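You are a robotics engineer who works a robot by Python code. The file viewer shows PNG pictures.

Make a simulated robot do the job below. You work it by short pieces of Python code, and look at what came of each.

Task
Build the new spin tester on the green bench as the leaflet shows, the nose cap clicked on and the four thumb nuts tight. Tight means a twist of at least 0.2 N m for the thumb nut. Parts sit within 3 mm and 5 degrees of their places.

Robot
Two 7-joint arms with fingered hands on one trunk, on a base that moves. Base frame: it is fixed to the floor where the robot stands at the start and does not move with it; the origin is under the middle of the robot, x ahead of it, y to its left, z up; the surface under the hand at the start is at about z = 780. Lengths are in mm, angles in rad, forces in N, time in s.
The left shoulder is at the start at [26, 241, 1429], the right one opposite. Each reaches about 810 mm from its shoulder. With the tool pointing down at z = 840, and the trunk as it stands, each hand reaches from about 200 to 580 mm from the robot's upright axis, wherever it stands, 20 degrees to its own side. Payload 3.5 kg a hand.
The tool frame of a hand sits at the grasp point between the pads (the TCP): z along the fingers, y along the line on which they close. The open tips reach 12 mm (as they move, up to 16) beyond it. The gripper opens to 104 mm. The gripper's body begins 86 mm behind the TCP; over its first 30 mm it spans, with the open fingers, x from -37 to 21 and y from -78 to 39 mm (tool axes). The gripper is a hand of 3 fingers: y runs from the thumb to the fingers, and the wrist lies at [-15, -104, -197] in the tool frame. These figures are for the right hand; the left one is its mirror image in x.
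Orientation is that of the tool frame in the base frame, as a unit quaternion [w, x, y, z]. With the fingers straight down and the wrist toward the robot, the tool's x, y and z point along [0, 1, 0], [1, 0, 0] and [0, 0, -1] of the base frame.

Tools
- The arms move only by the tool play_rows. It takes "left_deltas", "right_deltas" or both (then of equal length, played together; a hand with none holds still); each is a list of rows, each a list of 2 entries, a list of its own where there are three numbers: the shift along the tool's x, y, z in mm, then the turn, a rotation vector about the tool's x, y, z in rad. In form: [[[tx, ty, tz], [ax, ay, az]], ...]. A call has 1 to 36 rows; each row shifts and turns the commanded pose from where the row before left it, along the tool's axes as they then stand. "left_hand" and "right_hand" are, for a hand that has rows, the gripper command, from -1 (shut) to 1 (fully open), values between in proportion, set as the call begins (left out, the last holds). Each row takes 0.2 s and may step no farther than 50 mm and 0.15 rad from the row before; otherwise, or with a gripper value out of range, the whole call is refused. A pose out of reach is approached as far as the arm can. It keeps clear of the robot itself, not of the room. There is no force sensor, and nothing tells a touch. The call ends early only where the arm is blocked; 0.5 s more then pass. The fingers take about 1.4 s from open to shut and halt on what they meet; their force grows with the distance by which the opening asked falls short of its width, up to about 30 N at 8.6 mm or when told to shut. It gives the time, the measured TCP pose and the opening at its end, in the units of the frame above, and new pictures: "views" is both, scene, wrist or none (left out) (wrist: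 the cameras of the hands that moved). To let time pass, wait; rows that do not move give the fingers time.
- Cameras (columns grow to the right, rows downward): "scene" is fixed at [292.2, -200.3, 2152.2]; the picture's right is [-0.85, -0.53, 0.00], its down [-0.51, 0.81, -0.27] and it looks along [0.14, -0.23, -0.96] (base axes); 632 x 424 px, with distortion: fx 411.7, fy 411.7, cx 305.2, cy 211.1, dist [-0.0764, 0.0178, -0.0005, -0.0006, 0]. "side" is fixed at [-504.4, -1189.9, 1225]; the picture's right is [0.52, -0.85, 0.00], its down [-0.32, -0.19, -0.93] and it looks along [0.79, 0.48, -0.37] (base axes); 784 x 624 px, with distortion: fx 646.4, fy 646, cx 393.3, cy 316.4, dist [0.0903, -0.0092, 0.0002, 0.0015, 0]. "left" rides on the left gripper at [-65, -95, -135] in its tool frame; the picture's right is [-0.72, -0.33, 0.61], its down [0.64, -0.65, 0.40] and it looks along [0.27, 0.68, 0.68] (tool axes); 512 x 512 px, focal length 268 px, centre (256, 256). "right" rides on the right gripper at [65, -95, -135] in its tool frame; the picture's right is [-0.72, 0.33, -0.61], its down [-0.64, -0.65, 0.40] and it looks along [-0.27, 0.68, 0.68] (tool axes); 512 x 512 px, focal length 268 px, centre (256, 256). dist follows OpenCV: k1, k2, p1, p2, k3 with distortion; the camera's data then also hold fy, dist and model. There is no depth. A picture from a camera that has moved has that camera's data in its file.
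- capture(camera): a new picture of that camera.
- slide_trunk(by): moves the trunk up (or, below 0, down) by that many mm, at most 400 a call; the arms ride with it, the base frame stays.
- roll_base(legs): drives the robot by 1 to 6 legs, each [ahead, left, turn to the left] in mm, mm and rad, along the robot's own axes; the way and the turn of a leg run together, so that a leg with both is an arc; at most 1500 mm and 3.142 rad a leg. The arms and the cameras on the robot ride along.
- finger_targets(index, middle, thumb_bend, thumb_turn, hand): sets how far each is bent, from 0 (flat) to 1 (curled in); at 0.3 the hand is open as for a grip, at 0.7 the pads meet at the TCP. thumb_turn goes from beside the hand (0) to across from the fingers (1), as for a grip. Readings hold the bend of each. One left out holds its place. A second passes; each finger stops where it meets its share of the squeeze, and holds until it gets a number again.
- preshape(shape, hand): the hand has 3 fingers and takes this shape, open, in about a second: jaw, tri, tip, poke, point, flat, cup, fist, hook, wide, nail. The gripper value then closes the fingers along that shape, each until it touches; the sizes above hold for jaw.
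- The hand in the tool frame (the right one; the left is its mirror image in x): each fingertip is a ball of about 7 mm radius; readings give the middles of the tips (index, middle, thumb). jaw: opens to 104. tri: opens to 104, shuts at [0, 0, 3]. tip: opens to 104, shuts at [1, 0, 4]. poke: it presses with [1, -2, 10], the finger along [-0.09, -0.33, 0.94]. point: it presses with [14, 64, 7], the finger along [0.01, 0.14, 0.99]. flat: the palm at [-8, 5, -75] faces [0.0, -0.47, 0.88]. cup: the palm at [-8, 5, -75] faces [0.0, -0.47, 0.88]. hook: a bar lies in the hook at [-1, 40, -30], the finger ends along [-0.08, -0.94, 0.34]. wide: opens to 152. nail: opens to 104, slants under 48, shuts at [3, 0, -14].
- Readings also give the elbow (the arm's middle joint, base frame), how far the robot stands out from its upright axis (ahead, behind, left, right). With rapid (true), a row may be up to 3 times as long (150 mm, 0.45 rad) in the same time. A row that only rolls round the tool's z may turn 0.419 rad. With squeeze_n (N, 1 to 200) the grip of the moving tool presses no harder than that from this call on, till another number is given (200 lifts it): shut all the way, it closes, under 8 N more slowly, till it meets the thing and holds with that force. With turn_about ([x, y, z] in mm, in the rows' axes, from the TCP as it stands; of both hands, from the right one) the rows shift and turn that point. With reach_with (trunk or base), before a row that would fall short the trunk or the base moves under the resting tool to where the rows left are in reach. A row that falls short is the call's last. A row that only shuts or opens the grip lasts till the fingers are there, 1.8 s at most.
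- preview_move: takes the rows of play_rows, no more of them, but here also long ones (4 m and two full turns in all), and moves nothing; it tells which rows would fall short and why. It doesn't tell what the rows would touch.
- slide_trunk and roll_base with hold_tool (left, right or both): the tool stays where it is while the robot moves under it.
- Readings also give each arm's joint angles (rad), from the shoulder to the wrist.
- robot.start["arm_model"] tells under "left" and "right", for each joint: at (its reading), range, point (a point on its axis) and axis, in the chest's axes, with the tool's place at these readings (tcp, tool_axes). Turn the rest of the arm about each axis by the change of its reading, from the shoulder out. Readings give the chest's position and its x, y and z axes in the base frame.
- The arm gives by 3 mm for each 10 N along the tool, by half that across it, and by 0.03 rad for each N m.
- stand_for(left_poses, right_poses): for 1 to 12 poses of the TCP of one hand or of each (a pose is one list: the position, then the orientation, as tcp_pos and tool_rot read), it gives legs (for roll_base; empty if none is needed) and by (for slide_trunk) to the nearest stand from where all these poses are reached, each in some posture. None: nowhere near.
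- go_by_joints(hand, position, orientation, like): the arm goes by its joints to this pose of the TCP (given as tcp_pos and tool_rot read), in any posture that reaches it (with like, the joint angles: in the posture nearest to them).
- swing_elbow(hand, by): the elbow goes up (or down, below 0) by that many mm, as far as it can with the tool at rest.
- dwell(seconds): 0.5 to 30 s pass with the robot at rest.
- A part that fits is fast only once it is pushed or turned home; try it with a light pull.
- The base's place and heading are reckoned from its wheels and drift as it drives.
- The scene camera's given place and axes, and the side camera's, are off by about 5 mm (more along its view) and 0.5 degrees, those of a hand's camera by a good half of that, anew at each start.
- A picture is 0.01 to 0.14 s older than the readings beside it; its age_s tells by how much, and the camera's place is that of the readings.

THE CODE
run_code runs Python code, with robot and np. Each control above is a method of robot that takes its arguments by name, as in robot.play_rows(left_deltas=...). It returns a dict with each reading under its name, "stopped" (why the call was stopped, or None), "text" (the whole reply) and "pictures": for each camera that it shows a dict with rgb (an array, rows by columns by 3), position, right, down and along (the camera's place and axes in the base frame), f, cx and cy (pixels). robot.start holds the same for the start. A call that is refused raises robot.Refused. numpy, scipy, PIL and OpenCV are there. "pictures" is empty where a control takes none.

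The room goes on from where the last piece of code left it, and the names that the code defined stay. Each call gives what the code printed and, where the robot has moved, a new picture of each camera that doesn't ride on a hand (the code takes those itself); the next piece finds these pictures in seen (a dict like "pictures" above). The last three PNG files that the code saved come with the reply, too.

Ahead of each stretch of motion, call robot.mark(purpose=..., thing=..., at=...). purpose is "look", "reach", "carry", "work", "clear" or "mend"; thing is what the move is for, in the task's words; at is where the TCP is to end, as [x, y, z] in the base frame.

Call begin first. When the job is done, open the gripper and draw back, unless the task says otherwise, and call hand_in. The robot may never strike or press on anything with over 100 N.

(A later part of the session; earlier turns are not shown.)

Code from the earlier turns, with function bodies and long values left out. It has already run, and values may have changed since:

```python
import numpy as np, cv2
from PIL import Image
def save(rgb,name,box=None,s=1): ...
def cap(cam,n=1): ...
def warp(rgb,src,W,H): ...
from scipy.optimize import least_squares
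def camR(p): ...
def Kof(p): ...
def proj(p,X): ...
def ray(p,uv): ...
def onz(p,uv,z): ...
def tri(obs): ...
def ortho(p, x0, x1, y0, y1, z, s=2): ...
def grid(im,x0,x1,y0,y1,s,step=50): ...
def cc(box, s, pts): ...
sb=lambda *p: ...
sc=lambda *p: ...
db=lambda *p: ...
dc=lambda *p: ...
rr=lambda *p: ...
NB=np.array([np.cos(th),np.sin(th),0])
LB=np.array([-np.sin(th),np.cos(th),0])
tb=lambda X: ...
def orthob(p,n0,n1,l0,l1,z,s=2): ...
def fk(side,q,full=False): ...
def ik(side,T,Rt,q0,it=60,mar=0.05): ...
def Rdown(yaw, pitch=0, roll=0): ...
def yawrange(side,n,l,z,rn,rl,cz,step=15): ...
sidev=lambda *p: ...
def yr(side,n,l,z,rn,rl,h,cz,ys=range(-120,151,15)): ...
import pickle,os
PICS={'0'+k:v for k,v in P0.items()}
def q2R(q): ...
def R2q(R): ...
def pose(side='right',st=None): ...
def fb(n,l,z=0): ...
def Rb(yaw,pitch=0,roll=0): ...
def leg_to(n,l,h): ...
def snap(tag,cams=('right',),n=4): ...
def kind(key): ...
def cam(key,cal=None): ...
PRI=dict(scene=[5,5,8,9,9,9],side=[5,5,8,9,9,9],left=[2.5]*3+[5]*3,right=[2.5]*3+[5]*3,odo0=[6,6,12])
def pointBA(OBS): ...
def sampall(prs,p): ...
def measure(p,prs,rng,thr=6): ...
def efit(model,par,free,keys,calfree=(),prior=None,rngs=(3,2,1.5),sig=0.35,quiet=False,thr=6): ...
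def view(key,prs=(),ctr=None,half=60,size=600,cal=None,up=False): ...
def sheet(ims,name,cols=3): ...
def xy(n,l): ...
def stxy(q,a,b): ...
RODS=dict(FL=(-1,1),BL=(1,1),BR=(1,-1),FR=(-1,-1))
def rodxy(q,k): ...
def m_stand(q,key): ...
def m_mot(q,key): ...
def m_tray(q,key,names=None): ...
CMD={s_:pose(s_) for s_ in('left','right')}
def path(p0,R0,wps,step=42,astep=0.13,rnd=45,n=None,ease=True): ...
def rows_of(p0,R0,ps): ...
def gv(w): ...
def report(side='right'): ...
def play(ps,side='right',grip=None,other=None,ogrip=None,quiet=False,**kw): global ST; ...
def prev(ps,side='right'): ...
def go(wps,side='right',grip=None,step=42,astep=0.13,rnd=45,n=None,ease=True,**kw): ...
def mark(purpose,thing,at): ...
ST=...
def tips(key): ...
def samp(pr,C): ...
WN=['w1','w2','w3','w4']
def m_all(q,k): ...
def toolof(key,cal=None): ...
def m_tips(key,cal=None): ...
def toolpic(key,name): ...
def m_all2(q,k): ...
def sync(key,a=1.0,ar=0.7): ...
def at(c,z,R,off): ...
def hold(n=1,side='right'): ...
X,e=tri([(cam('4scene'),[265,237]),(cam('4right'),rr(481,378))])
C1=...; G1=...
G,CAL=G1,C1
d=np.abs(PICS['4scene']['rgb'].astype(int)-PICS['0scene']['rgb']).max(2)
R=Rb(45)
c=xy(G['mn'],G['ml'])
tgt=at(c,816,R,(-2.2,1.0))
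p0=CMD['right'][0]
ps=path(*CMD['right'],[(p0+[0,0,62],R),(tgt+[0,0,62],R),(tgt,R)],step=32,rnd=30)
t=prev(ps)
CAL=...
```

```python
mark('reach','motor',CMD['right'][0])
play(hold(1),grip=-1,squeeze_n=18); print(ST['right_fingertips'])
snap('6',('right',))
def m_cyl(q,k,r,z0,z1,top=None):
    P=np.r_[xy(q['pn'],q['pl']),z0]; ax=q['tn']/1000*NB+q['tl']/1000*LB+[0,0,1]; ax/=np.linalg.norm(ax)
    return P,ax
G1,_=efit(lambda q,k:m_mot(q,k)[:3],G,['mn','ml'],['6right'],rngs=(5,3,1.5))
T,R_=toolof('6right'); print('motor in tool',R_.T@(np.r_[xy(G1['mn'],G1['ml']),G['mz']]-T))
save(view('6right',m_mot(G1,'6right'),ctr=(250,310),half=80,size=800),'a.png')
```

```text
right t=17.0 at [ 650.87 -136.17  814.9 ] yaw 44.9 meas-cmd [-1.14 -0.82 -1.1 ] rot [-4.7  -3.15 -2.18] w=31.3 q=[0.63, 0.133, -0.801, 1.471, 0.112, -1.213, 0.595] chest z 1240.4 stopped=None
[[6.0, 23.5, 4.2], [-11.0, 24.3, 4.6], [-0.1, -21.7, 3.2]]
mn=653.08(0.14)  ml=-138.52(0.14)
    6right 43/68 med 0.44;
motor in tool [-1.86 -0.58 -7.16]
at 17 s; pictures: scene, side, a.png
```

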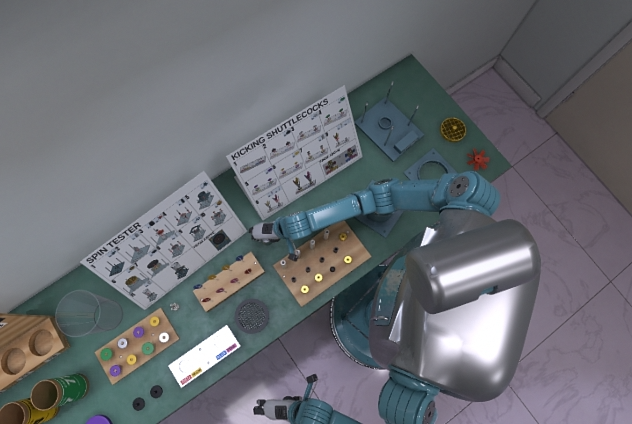

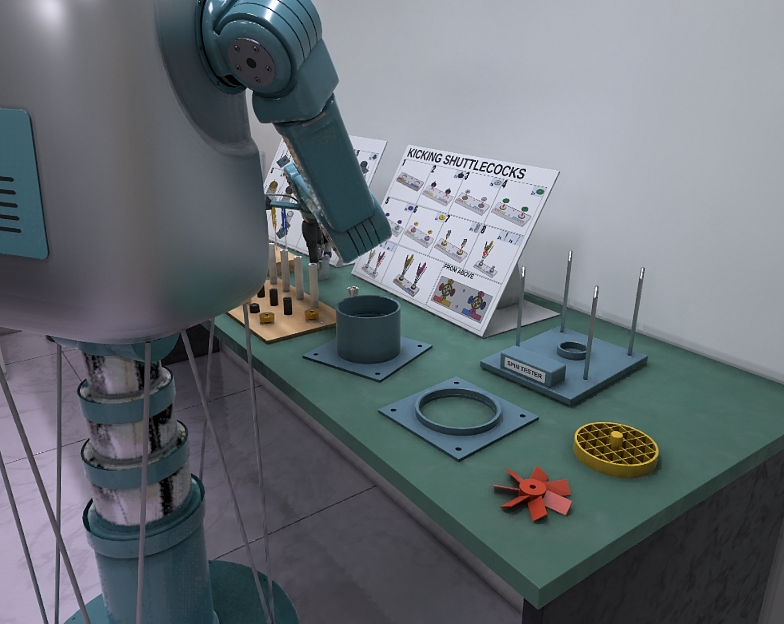

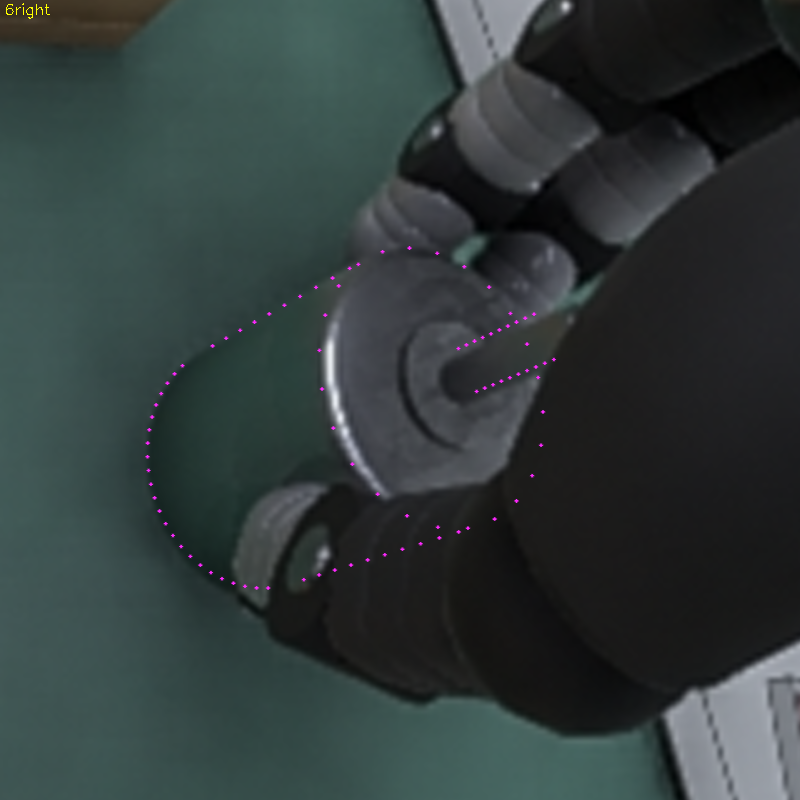

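```python
sync('6right',1,0.3)
R=Rb(9); c=stxy(G,0,0); tgt=at(c,849,R,(-2,0))
p0=CMD['right'][0]
ps=path(*CMD['right'],[(p0+[0,0,120],None),(fb(670,-520,1000),Rb(20)),(tgt+[0,0,165],R),(tgt,R)],step=44,rnd=45)
t=prev(ps); print(len(ps),t)
if 'every row' in t:
    mark('carry','motor',tgt-[0,0,19])
    play(ps)
    snap('7',('right','side'))
    save(view('7right',m_stand(G,'7right'),ctr=(256,256),half=256,size=1024),'a.png')
    save(view('7side',m_stand(G,'7side'),size=1000),'b.png')
```

```text
22 right hand would fall short: row 11, 12 (row 11: joint 4 at its end (1 is at the shoulder); short by 21.0 mm and 0.017 rad; another posture of the arm reaches the last pose; with reach_with the robot looks for a place from which the rows are in reach)
right fingertips at the last pose, as now bent (base frame): [[443.0, -960.0, 846.0], [440.0, -977.0, 846.0], [398.0, -955.0, 847.0]]
at 17 s; pictures: scene, side
```

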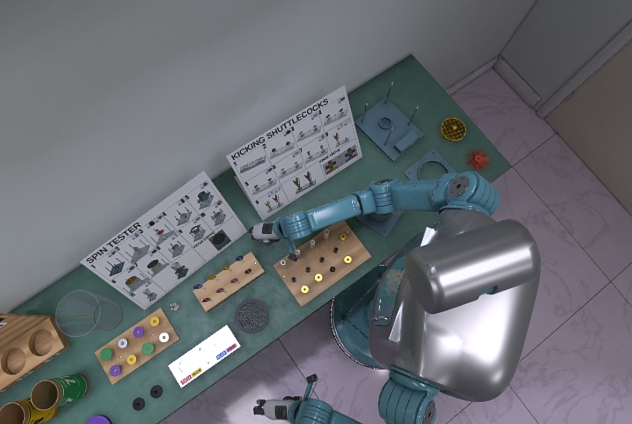

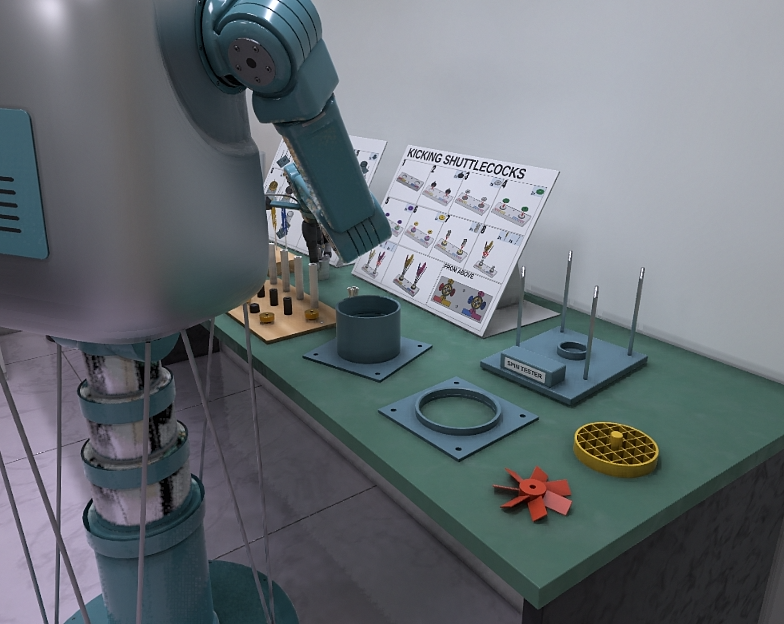

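```python
ps=path(*CMD['right'],[(p0+[0,0,120],None),(fb(722,-520,990),Rb(25)),(tgt+[0,0,155],R),(tgt,R)],step=44,rnd=40)
t=prev(ps); print(len(ps),t)
if 'every row' in t:
    mark('carry','motor',tgt-[0,0,19])
    play(ps)
    snap('7',('right','side'))
    save(view('7right',m_stand(G,'7right'),ctr=(256,256),half=256,size=1024),'a.png')
    save(view('7side',m_stand(G,'7side'),size=1000),'b.png')
```

```text
21 every row is in reach
right fingertips at the last pose, as now bent (base frame): [[443.0, -960.0, 846.0], [440.0, -977.0, 846.0], [398.0, -955.0, 847.0]]
right t=22.5 at [ 757.54 -723.4   851.7 ] yaw 9.3 meas-cmd [2.   1.13 2.7 ] rot [-3.69 -2.52  5.31] w=29.4 q=[-0.389, 0.588, 0.77, 1.829, 0.787, -1.114, -0.044] chest z 1240.4 stopped=None
at 23 s; pictures: scene, side, a.png, b.png
```

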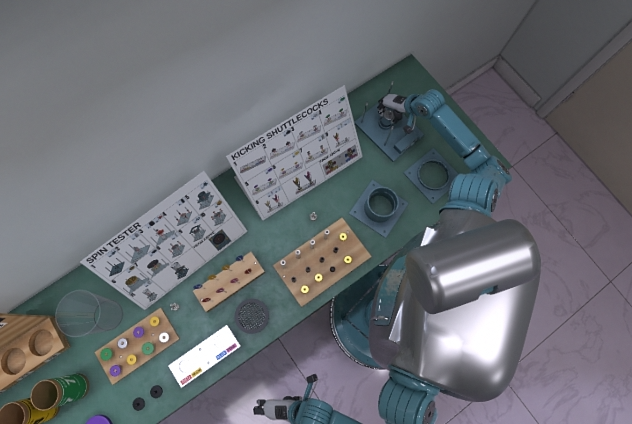

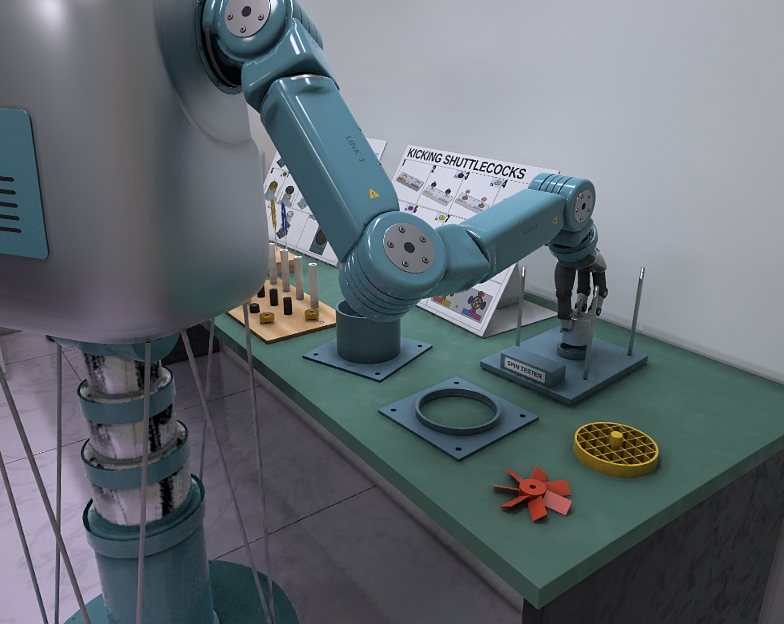

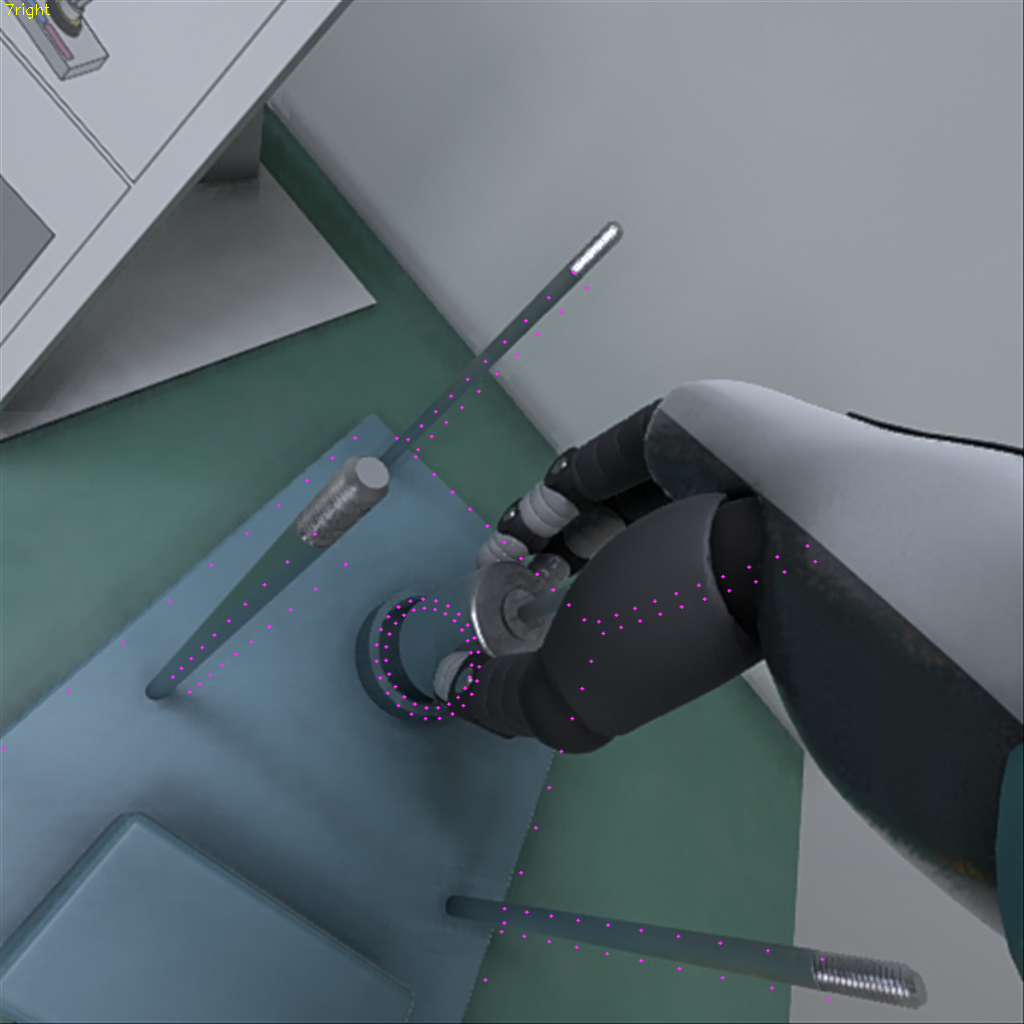

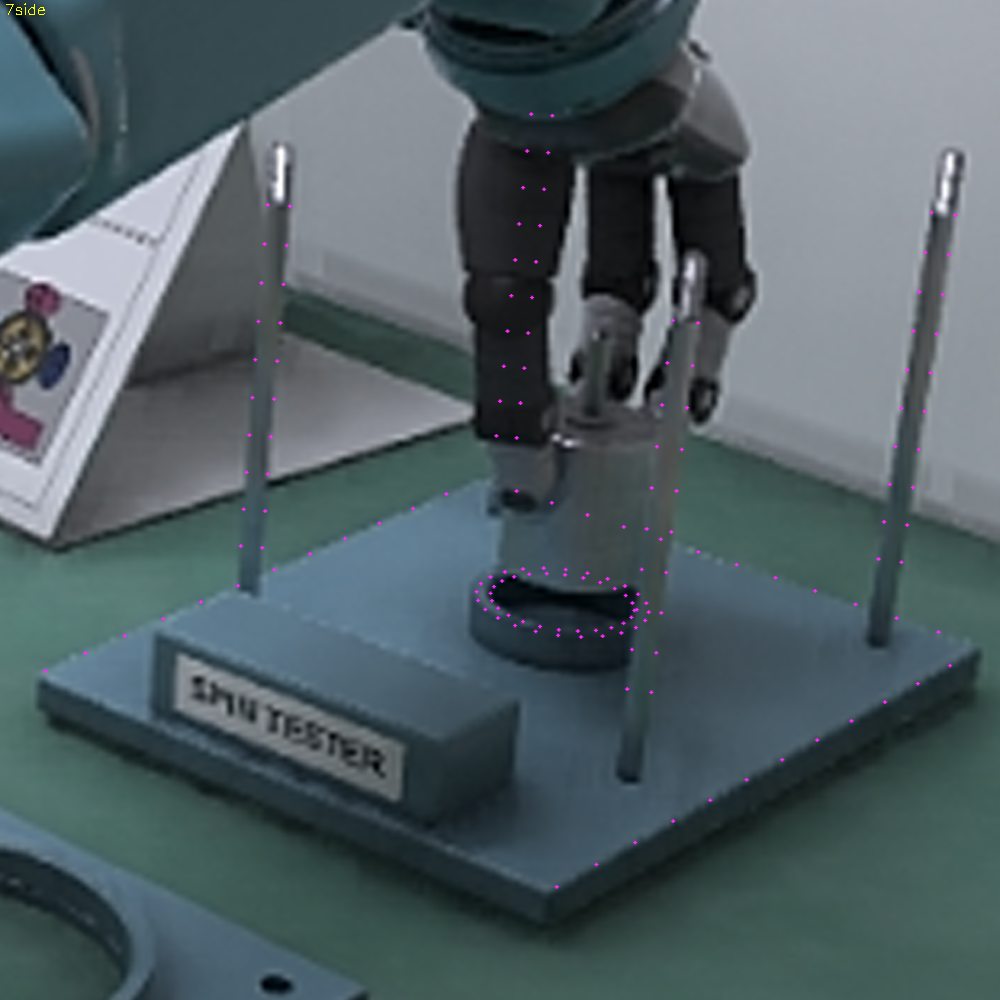

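```python
def polymask(poly,grow=2):
    m=np.zeros((512,512),np.uint8); cv2.fillPoly(m,[np.int32(np.array(poly)/2)],1)
    return cv2.dilate(m,np.ones((2*grow+1,2*grow+1),np.uint8))>0
BODY=[(555,450),(660,395),(700,378),(850,410),(1024,455),(1024,990),(860,850),(770,660)]
PICS['7right']['mask']=polymask([(435,660),(470,645),(540,650),(560,590),(600,545),(560,560),(530,560),(500,560),(478,555),(500,505)]+BODY+[(600,755),(500,740),(440,700)])
def pnp(key,X,uv,pr=(3,4)):
    pri=np.array([pr[0]]*3+[pr[1]]*3)
    def f(e):
        c=dict(CAL); c['e_'+key]=e
        return np.r_[(proj(cam(key,c),X)-uv).ravel()/0.7,e/pri]
    s=least_squares(f,np.zeros(6)); CAL['e_'+key]=s.x; print(key,s.x,np.abs(s.fun[:-6]).max()*.7)
rp=lambda k,z: np.r_[rodxy(G,k),z]
pnp('7right',[rp('FL',G['sz']),rp('FR',G['sz']),rp('FL',935),rp('BL',935),rp('FR',935)],rr([156,691],[454,906],[371,473],[617,227],[920,985]))
PRI_E=[2.]*3+[3.]*3
G.update(rz=935.,rtr=2.1)
def m_stand(q,key,ring=True):
    kd=kind(key)
    o=[('s',*rodxy(q,k),q['rr'],q['sz']+8,q['rz']-20) for k in RODS] if kd!='scene' else []
    if ring:
        c=stxy(q,0,0)
        o+=[('c',*c,q['sz'],q['ro'],'near',14)]
        o+=[('c',*c,q['rgz'],q['ro'],'near',14),('c',*c,q['rgz'],q['ri'],'near',14)] if key in('7right','7side') else [('c',*c,q['rgz'],q['ri'],'all')]
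    if key=='7right': o+=[('c',*rodxy(q,'FL'),q['rz'],q['rtr'],'all',12)]
    c=[np.r_[stxy(q,a,b),q['sz']] for a,b in((-q['sf'],q['sw']),(q['sb'],q['sw']),(q['sb'],-q['sw']),(-q['sf'],-q['sw']))]
    return o+[('l',c[i],c[i+1]) for i in range(3)]
def m_all(q,k):
    if k in('2right','3right'): return m_tray(q,k,WN)
    if k=='4right': return m_tray(q,k,WN[:3])
    return (m_stand(q,k) if k in('0scene','0side','1right','7right') else [])+(m_tray(q,k) if k in('0scene','0side','0right','1left') else [])
HK=['0right','1right','1left','2right','3right','4right','7right']
for k in HK: PRI['e_'+k]=PRI_E
free=['sn','sl','syaw','hs','sz','rr','ro','ri','rgz','sb','sw','rz','rtr','yz','wr','wi','wz','br','bz','nr','nz']+[a+b for a in ['w1','w2','w3','w4','b1','b2','b3','b4','n1','n2','n3','n4'] for b in 'nl']
G['ri']=19.3;G['ro']=23
G1,C1=efit(m_all,G,free,['0scene','0side']+HK,calfree=['scene','side','left','right','odo0']+['e_'+k for k in HK],rngs=(2.5,1.5))
for k in C1: print(k,C1[k])
G,CAL=G1,C1
save(view('7right',m_stand(G,'7right'),ctr=(200,300),half=140,size=1100),'a.png')
```

```text
7right [ 1.38  2.92  1.11 -0.23 -1.06 -0.31] 0.23443355616416284
sn=757.14(2.16)  sl=-725.39(2.10)  syaw=5.75(0.16)  hs=59.84(0.23)  sz=797.07(2.25)  rr=2.90(0.03)  ro=23.55(0.16)  ri=19.78(0.15)  rgz=808.22(2.25)  sb=78.92(0.45)  sw=79.29(0.31)  rz=937.77(2.08)  rtr=1.97(0.04)  yz=790.83(2.14)  wr=7.49(0.03)  wi=3.44(0.04)  wz=874.87(2.02)  br=7.21(0.05)  bz=820.06(2.10)  nr=12.39(0.09)  nz=804.28(2.11)  w1n=544.82(1.93)  w1l=-132.67(1.97)  w2n=544.51(1.87)  w2l=-188.66(1.89)  w3n=544.30(1.83)  w3l=-244.67(1.82)  w4n=544.08(1.80)  w4l=-300.75(1.77)  b1n=489.91(1.90)  b1l=-132.28(1.97)  b2n=489.61(1.85)  b2l=-188.41(1.88)  b3n=489.33(1.80)  b3l=-244.46(1.82)  b4n=489.05(1.77)  b4l=-300.47(1.76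)  n1n=443.83(1.89)  n1l=-143.73(1.96)  n2n=449.00(1.83)  n2l=-201.87(1.86)  n3n=440.45(1.75)  n3l=-314.46(1.75)  n4n=511.14(1.77)  n4l=-347.59(1.75)
    0scene 217/218 med 0.20;    0side 499/506 med 0.14;    0right 423/448 med 0.15;    1right 148/154 med 0.09;    1left 435/448 med 0.14;    2right 175/176 med 0.14;    3right 145/176 med 0.14;    4right 119/132 med 0.15;    7right 129/170 med 0.11;
scene [ 1.89 -8.63  8.76  5.75 -3.67 -7.75]
side [-0.43 -1.46 -2.87  2.42 -7.92 -1.78]
left [-0.65 -0.26  1.89  0.72  1.16  2.39]
right [-0.15 -0.27 -0.55 -3.07 -0.83  7.03]
odo0 [-0.31 -2.53 -8.68]
e_2right [-0.58 -0.27  0.64 -1.74  0.58 -0.4 ]
e_3right [-0.66 -0.45  0.71  0.74  1.18  0.27]
e_0right [ 0.16  0.22  0.08 -0.81 -0.74 -1.03]
e_1right [ 0.15 -0.36 -0.59  0.1  -0.95  0.8 ]
e_1left [-0.42 -0.17  1.21  0.26  0.42  0.86]
e_4right [-0.76 -0.86 -0.81 -0.24 -0.61  0.76]
e_5right [-0.76  0.28  0.11  0.17  0.48 -0.08]
e_7right [ 1.58  1.54 -0.38  0.85  0.24  2.14]
at 23 s; pictures: a.png
```

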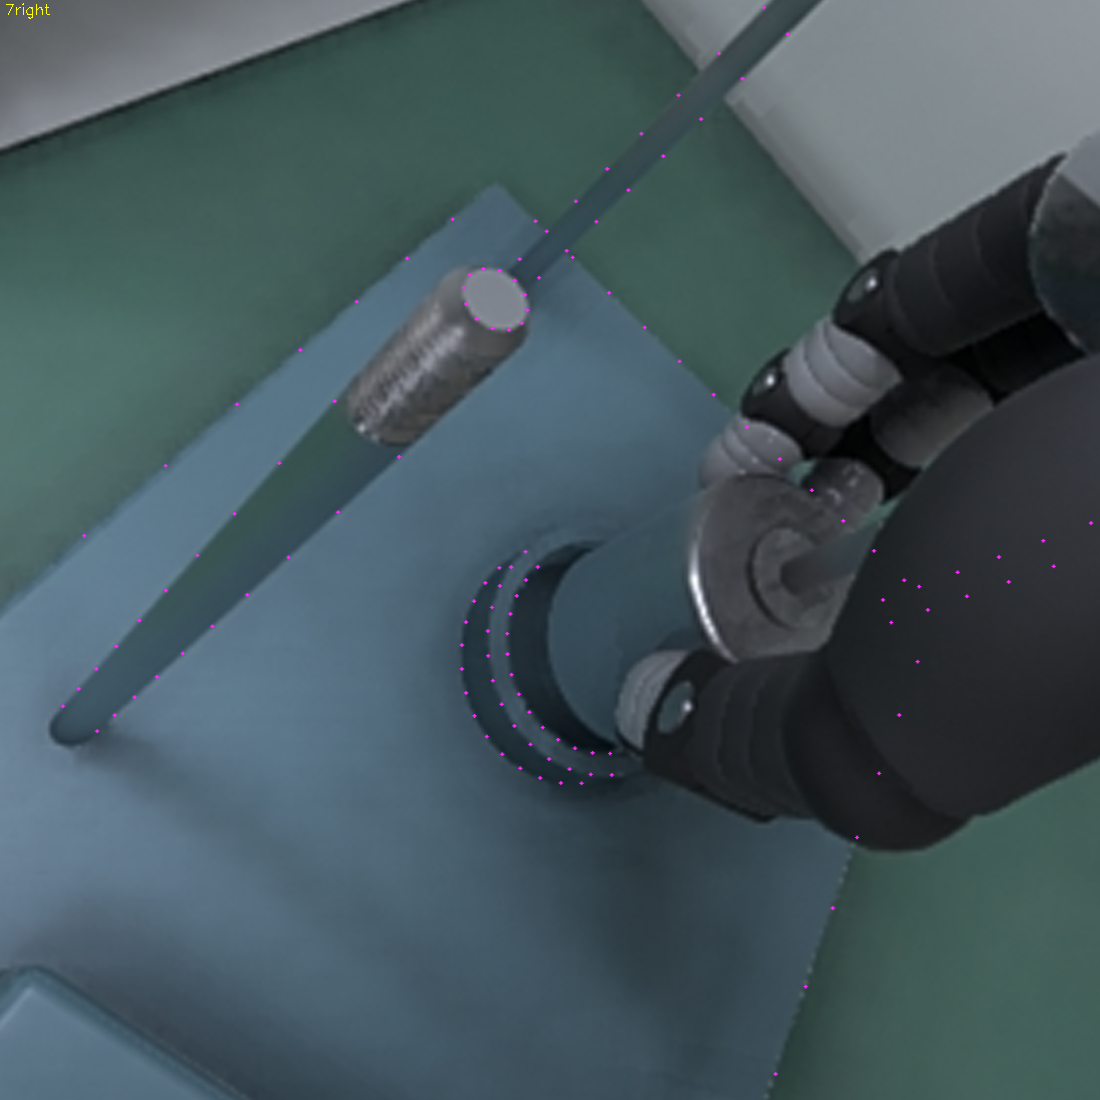

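```python
G['tz']=782.2; G['sz']=G['sz']
def pax(q):
    ax=q['tn']/1000*NB+q['tl']/1000*LB+np.array([0,0,1.]); return fb(q['pn'],q['pl'],q['pz']),ax/np.linalg.norm(ax)
def m_hmot(q,k):
    P,ax=pax(q); r=G['mr']; H=q['H']
    if kind(k)=='side':
        return [('a',P+3*ax,P+20*ax,r,(-1,)),('o',P,ax,r,(-75,45),14),('a',P+(H+7)*ax,P+(H+21)*ax,2.9),('o',P+H*ax,ax,r,(-20,40),8)]
    return [('o',P,ax,r,(-80,60),16),('a',P+3*ax,P+(H-4)*ax,r,(-1,)),('o',P+H*ax,ax,r-.2,(-130,50),16),('a',P+(H+4)*ax,P+(H+13)*ax,2.9),('o',P+(H+1.5)*ax,ax,q['br2'],(-70,70),10)]
H_=dict(pn=757,pl=-728,pz=818,tn=0,tl=0,H=43,br2=7.5)
PF=['pn','pl','pz','tn','tl']
H1,_=efit(m_hmot,H_,PF+['br2'],['7right','7side'],rngs=(4,2.5,1.5),prior=dict(tn=(0,40),tl=(0,40)))
sheet([view(k,m_hmot(H1,k),size=800) for k in('7right','7side')],'a.png')
print(G['sn'],G['sl'],G['rgz'],tb(toolof('7right')[0]))
```

```text
pn=755.67(0.25)  pl=-726.47(0.20)  pz=819.67(0.23)  tn=29.47(5.76)  tl=-29.00(4.62)  br2=7.99(0.20)
    7right 51/72 med 0.25;    7side 51/52 med 0.20;
757.137246744906 -725.3861644895974 808.2174550920264 [ 757.04 -725.29  851.57]
at 23 s; pictures: a.png
```

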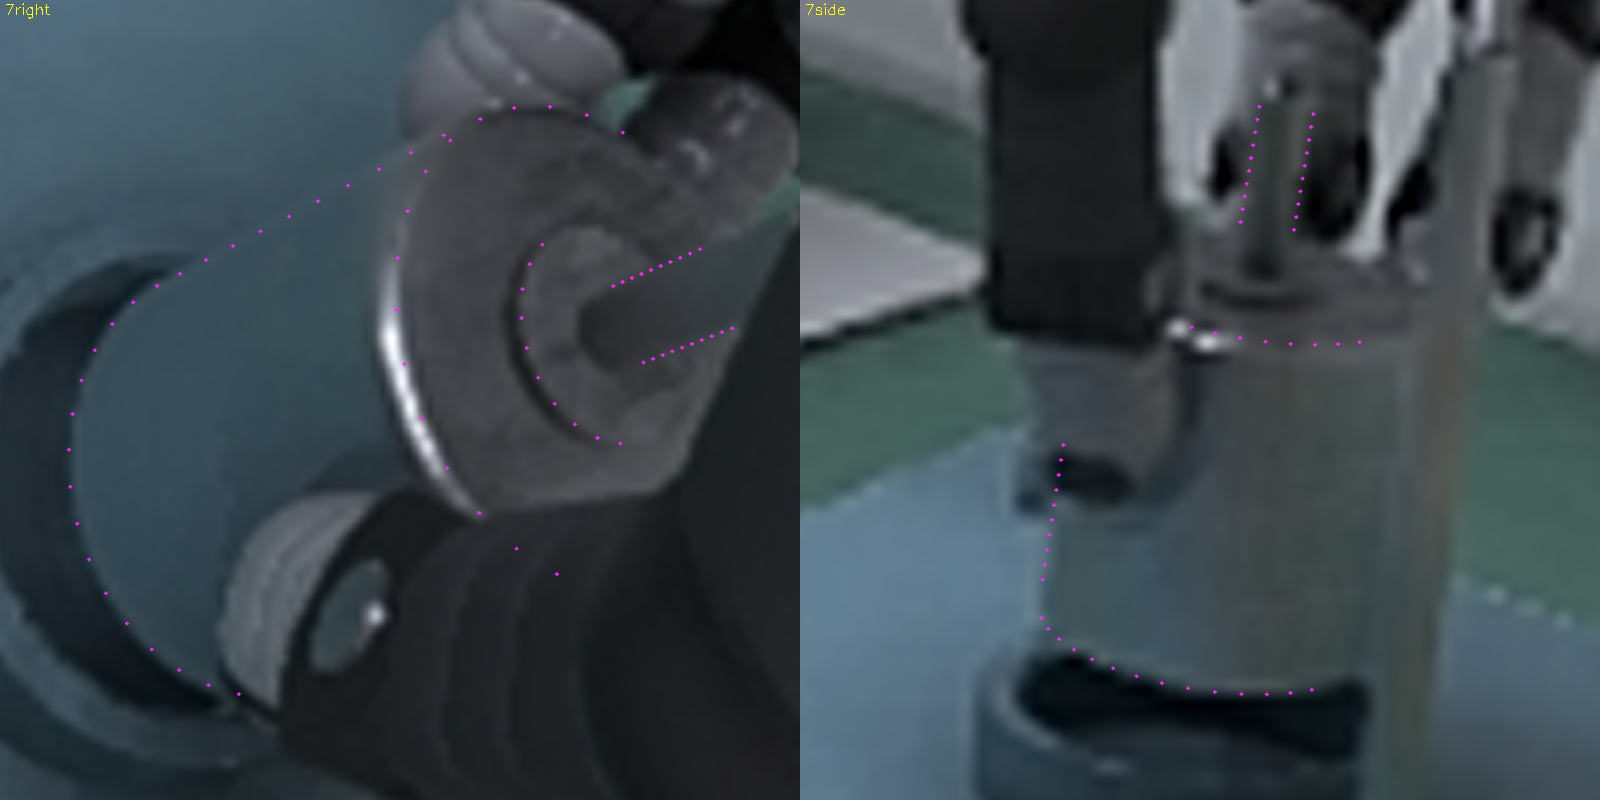

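```python
def m_hmot(q,k):
    P,ax=pax(q); r=G['mr']; H=q['H']
    if kind(k)=='side':
        return [('a',P+3*ax,P+16*ax,r,(-1,)),('o',P,ax,r,(-75,45),14),('o',P+H*ax,ax,r,(-20,40),8)]
    return [('o',P,ax,r,(-80,60),16),('a',P+3*ax,P+(H-4)*ax,r,(-1,)),('o',P+H*ax,ax,r-.2,(-160,-80),10),('o',P+(H-1)*ax,ax,r,(-30,50),10)]
H1,_=efit(m_hmot,dict(H1,tn=0,tl=0),PF,['7right','7side'],rngs=(2.5,1.5),prior=dict(tn=(0,20),tl=(0,20)))
sync('7right',1,0.5)
d=fb(G['sn']-H1['pn'],G['sl']-H1['pl'],0); print(tb(d))
p0=CMD['right'][0]; dz=H1['pz']-G['sz']+0.5
play([(p0+d+[0,0,-5],CMD['right'][1])]+[(p0+d+[0,0,-z],CMD['right'][1]) for z in (10,15,20,dz)])
snap('8',('right','side')); PICS['8right']['mask']=PICS['7right']['mask']
sheet([view(k,ctr=np.r_[stxy(G,0,0),820],half=h,size=800) for k,h in(('8right',80),('8side',40))],'a.png')
```

```text
pn=756.17(0.27)  pl=-726.61(0.20)  pz=819.45(0.32)  tn=-2.28(9.10)  tl=-2.98(7.43)
    7right 28/46 med 0.26;    7side 31/32 med 0.18;
[0.96 1.23 0.  ]
right t=23.8 at [ 757.98 -721.59  828.8 ] yaw 9.3 meas-cmd [-0.03  2.47  0.1 ] rot [-1.5  -3.56  3.19] w=30.0 q=[-0.37, 0.567, 0.728, 1.775, 0.766, -1.054, -0.07] chest z 1240.5 stopped=None
at 24 s; pictures: scene, side, a.png
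```

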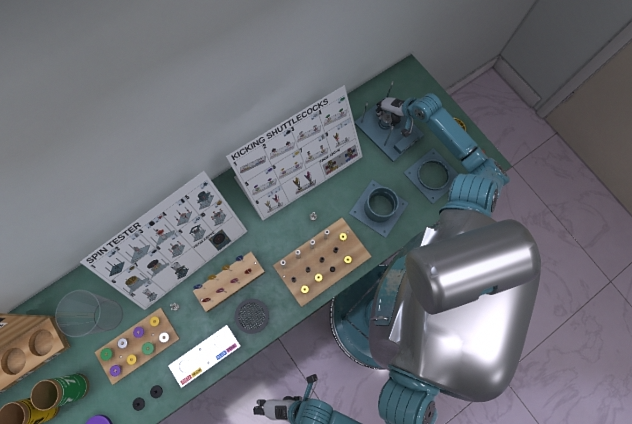

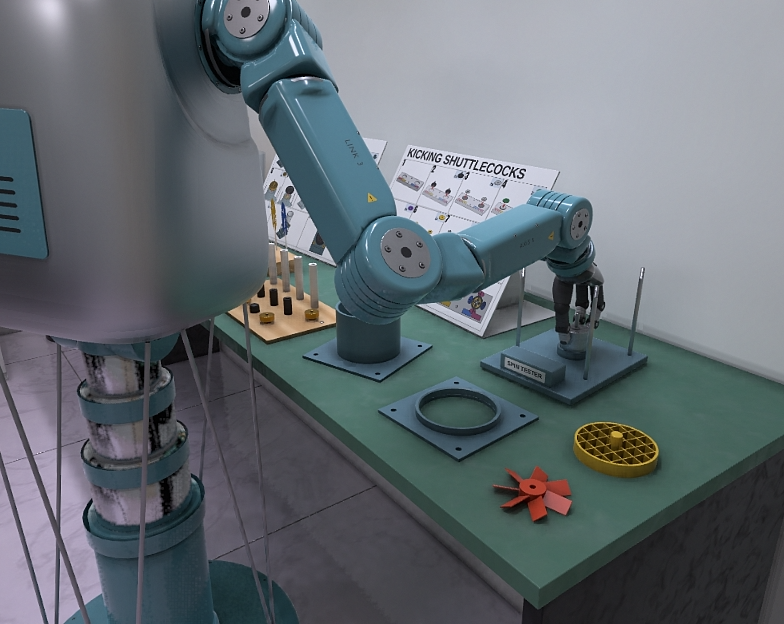

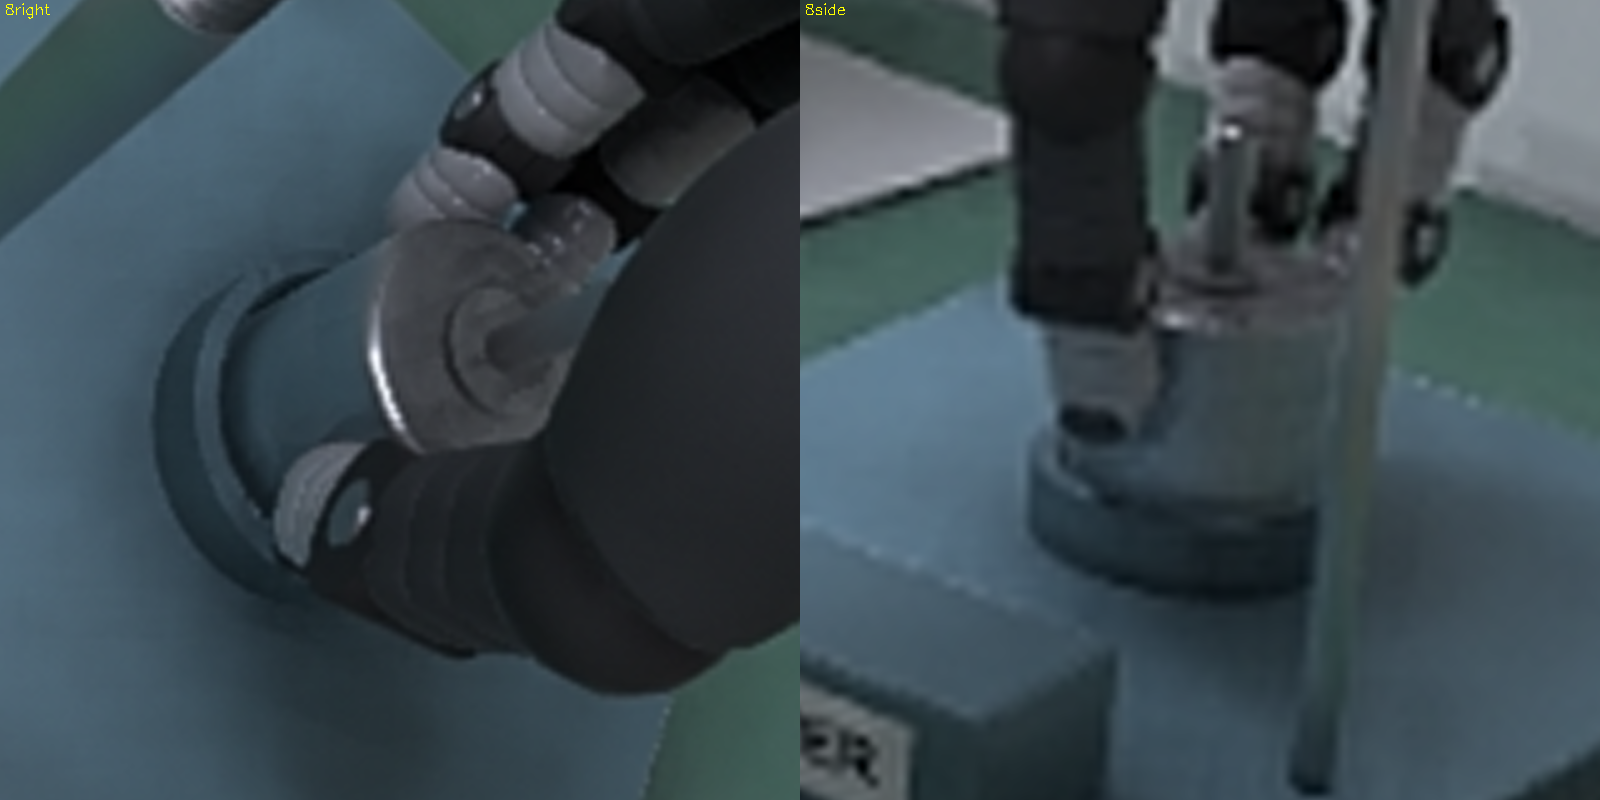

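```python
F=dict(fn=456,fl=-915,fz=796,hr=15,fhi=3.2)
def m_fan0(q,k): c=xy(q['fn'],q['fl']); return [('c',*c,q['fz'],q['hr'],'all'),('c',*c,q['fz'],q['fhi'],'all',8)]
X,e=tri([(cam('0scene'),sb(890,651)),(cam('0side'),dc(690,1026))]); print(tb(X),e); F['fn'],F['fl'],F['fz']=tb(X)
F,_=efit(m_fan0,F,['fn','fl','fz','hr','fhi'],['0scene','0side'],rngs=(2,1.5))
cF=fb(F['fn'],F['fl'],F['fz']-5)
big={k:cap(k,10) for k in('side','scene')}
PICS['8side']['rgb']=big['side']['rgb']
sheet([view('8side',ctr=cF,half=50,size=900),view('0scene',ctr=cF,half=16,size=900)],'a.png')
```

```text
[ 456.33 -916.48  797.3 ] [[0.0, -0.0], [-0.1, 0.0]]
fn=456.06(0.42)  fl=-916.99(0.34)  fz=797.62(0.39)  hr=13.84(0.16)  fhi=3.16(0.27)
    0scene 31/32 med 0.12;    0side 32/32 med 0.07;
at 24 s; pictures: a.png
```

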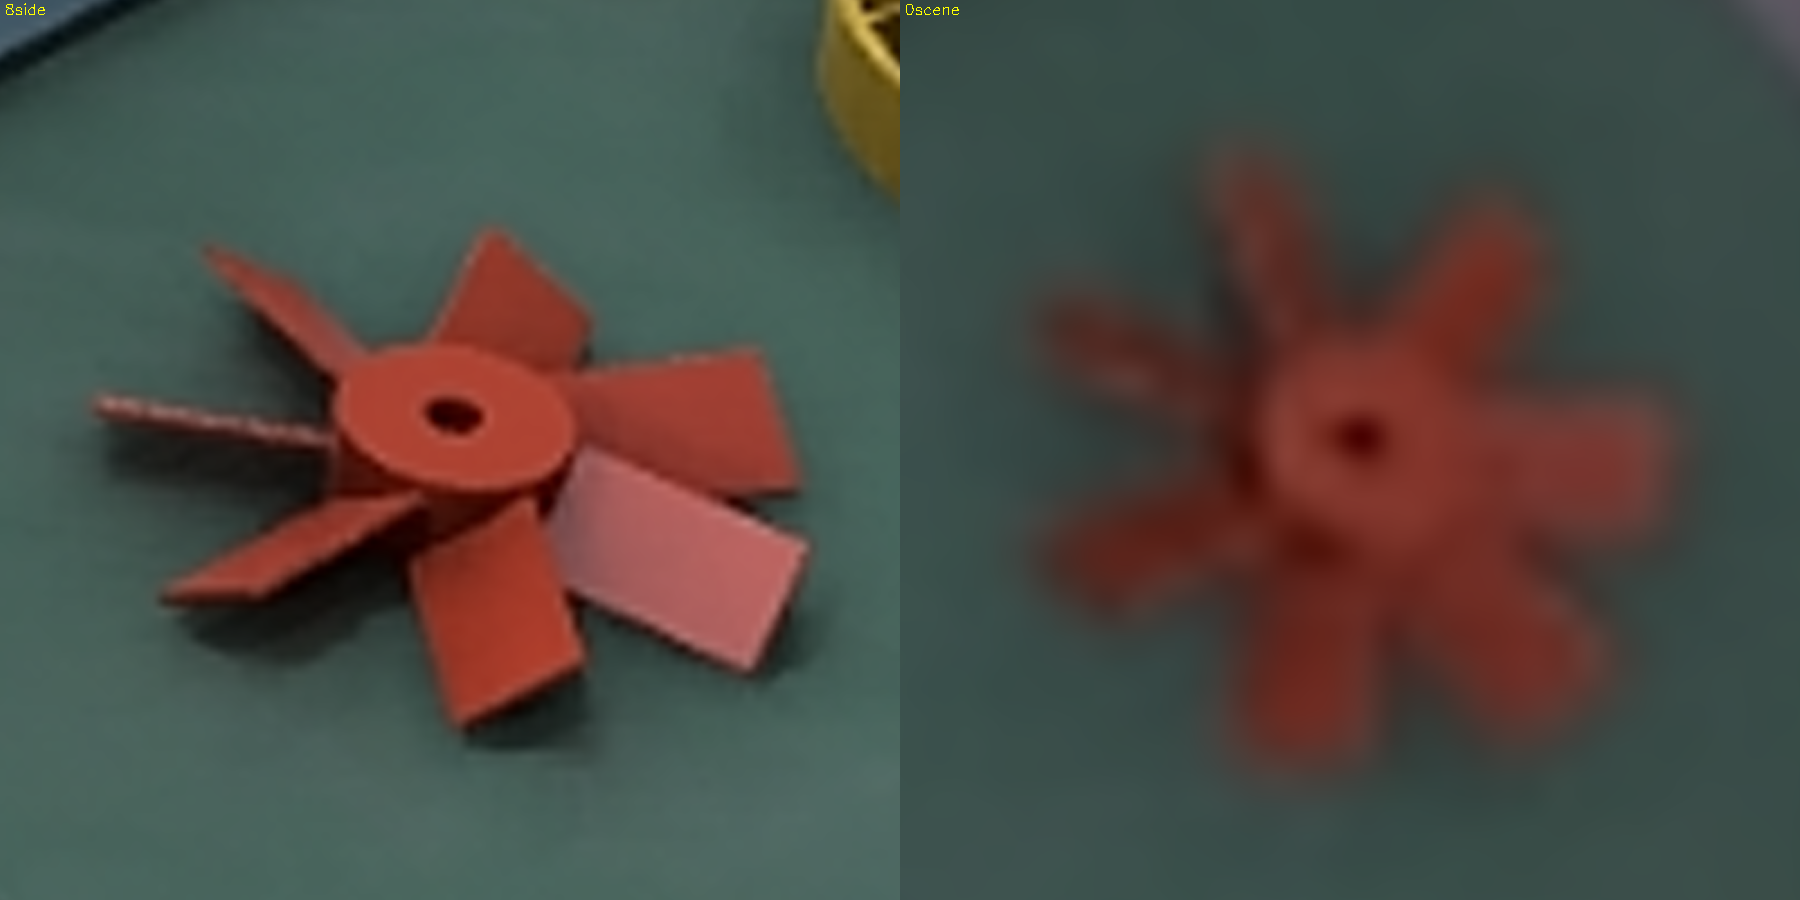

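```python
def unview(key,ctr,half,size,pts):
    c=proj(cam(key),ctr)[0] if len(ctr)==3 else np.array(ctr,float)
    return (np.array(pts,float)-size/2)/(size/(2*half))+c
top=unview('8side',cF,50,900,[(493,228),(758,348),(806,545),(582,660),(258,597),(203,246)])
bot=unview('8side',cF,50,900,[(592,320),(802,488),(750,670),(462,728),(162,600)])
def blade(q,k,r,t,P=None,Rm=None):
    a=np.radians(q['ph']-k*360/7); er=np.array([np.cos(a),np.sin(a),0]); et=np.array([-np.sin(a),np.cos(a),0]); al=np.radians(q['al'])
    v=r*er+t*q['ch']/2*(np.cos(al)*et+np.sin(al)*np.array([0,0,1.]))+[0,0,q['dz']]
    if P is None: return fb(q['fn']+v[0],q['fl']+v[1],q['fz']+v[2])
    return P+Rm@fb(*v)
def f(x):
    q=dict(F,ph=x[0],R=x[1],ch=x[2],al=x[3],dz=x[4])
    return np.r_[(proj(cam('8side'),[blade(q,k,q['R'],1) for k in(0,1,2,3,4,6)])-top).ravel(),(proj(cam('8side'),[blade(q,k,q['R'],-1) for k in range(5)])-bot).ravel()]
s=least_squares(f,[10,42,20,40,-7]); print(s.x,np.abs(s.fun).max())
F.update(dict(zip(['ph','R','ch','al','dz'],s.x)))
def m_fan(q,k,P=None,Rm=None):
    o=[]
    for b in range(7):
        B=lambda r,t: blade(q,b,r,t,P,Rm)
        o+=[('l',B(18,1),B(q['R'],1)),('l',B(q['R'],1),B(q['R'],-1)),('l',B(28,-1),B(q['R'],-1))]
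    return o
sheet([view('8side',m_fan(F,0)+m_fan0(F,0),size=900),view('0scene',m_fan(F,0)+m_fan0(F,0),size=900)],'a.png')
# deepest seat of the three tips against the hub, by hand yaw
def bladedist(X,q,tk=0.7):
    d=1e9
    for k in range(7):
        a=np.radians(q['ph']-k*360/7); er=np.array([np.cos(a),np.sin(a),0]); et=np.array([-np.sin(a),np.cos(a),0]); al=np.radians(q['al'])
        ec=np.cos(al)*et+np.sin(al)*np.array([0,0,1.]); en=np.cross(er,ec); v=X-[0,0,q['dz']]
        r,c,n=v@er,v@ec,v@en
        d=min(d,np.linalg.norm([r-np.clip(r,12,q['R']),c-np.clip(c,-q['ch']/2,q['ch']/2),n-np.clip(n,-tk,tk)]))
    return d
def seat(q,ang,rad,rb):
    for z in np.arange(8,-10,-0.1):
        if bladedist(np.array([rad*np.cos(ang),rad*np.sin(ang),z]),q)<rb: return round(z,1)
for yaw in range(-60,5,4):
    y=np.radians(yaw); h=np.arcsin(8.5/20.5)
    print(yaw,seat(F,y+h,20.5,7),seat(F,y-h,20.5,7),seat(F,y+np.pi-0.1,21,7.5))
```

```text
[27.01 41.62 16.32 35.56 -6.3 ] 0.6338704891557541
-60 1.0 0.9 3.4
-56 1.3 1.9 1.7
-52 2.3 2.9 1.7
-48 3.3 4.0 2.8
-44 4.4 5.0 3.8
-40 5.3 5.6 4.9
-36 5.8 5.9 5.8
-32 6.0 5.9 6.3
-28 5.9 5.7 6.5
-24 5.5 5.2 6.4
-20 4.9 4.4 6.1
-16 4.0 3.1 5.5
-12 2.5 1.5 4.5
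-8 0.7 1.1 3.1
-4 1.5 2.1 1.5
0 2.5 3.1 1.9
4 3.5 4.1 2.9
at 24 s; pictures: a.png
```

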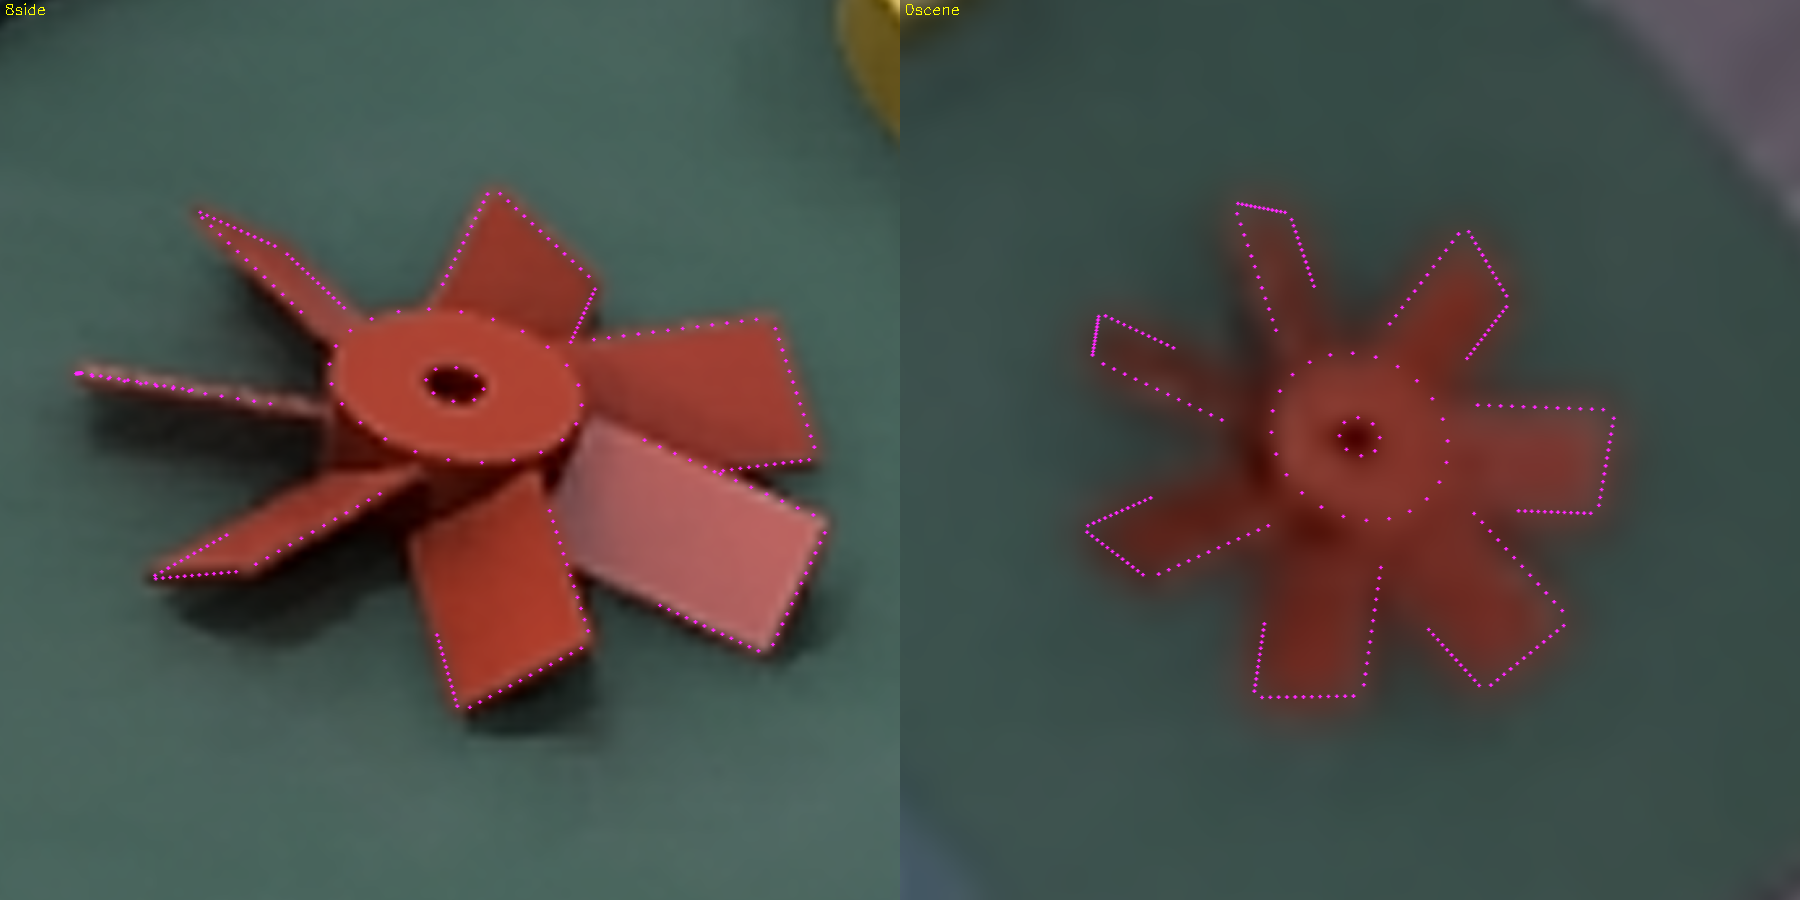

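```python
p0=CMD['right'][0]
mark('clear','motor',p0+[0,0,140])
play(hold(1),grip=gv(44),quiet=True)
R=Rb(-6); c=xy(F['fn'],F['fl']); tgt=at(c,835,R,(-2,0.5))
ps=path(*CMD['right'],[(p0+[0,0,165],None),(fb(600,-850,975),R),(tgt+[0,0,90],R),(tgt,R)],step=44,rnd=35)
t=prev(ps); print(len(ps),t)
if 'every row' in t:
    mark('reach','fan',tgt-[0,0,32])
    play(ps)
    snap('9',('right','side','scene'))
    save(view('9right',m_fan(F,0)+m_fan0(F,0),ctr=(256,256),half=256,size=1024),'a.png')
    save(view('9side',ctr=np.r_[stxy(G,0,0),830],half=45,size=800),'b.png')
```

```text
16 every row is in reach
right fingertips at the last pose, as now bent (base frame): [[96.0, -1027.0, 830.0], [89.0, -1043.0, 831.0], [41.0, -1004.0, 831.0]]
right t=28.5 at [ 456.04 -914.77  833.9 ] yaw -5.9 meas-cmd [ 0.27  0.18 -1.1 ] rot [ 4.81 -3.58  2.38] w=44.1 q=[-0.527, -0.031, 1.696, 1.765, 1.152, -1.372, -0.906] chest z 1240.3 stopped=None
at 29 s; pictures: scene, side, a.png, b.png
```

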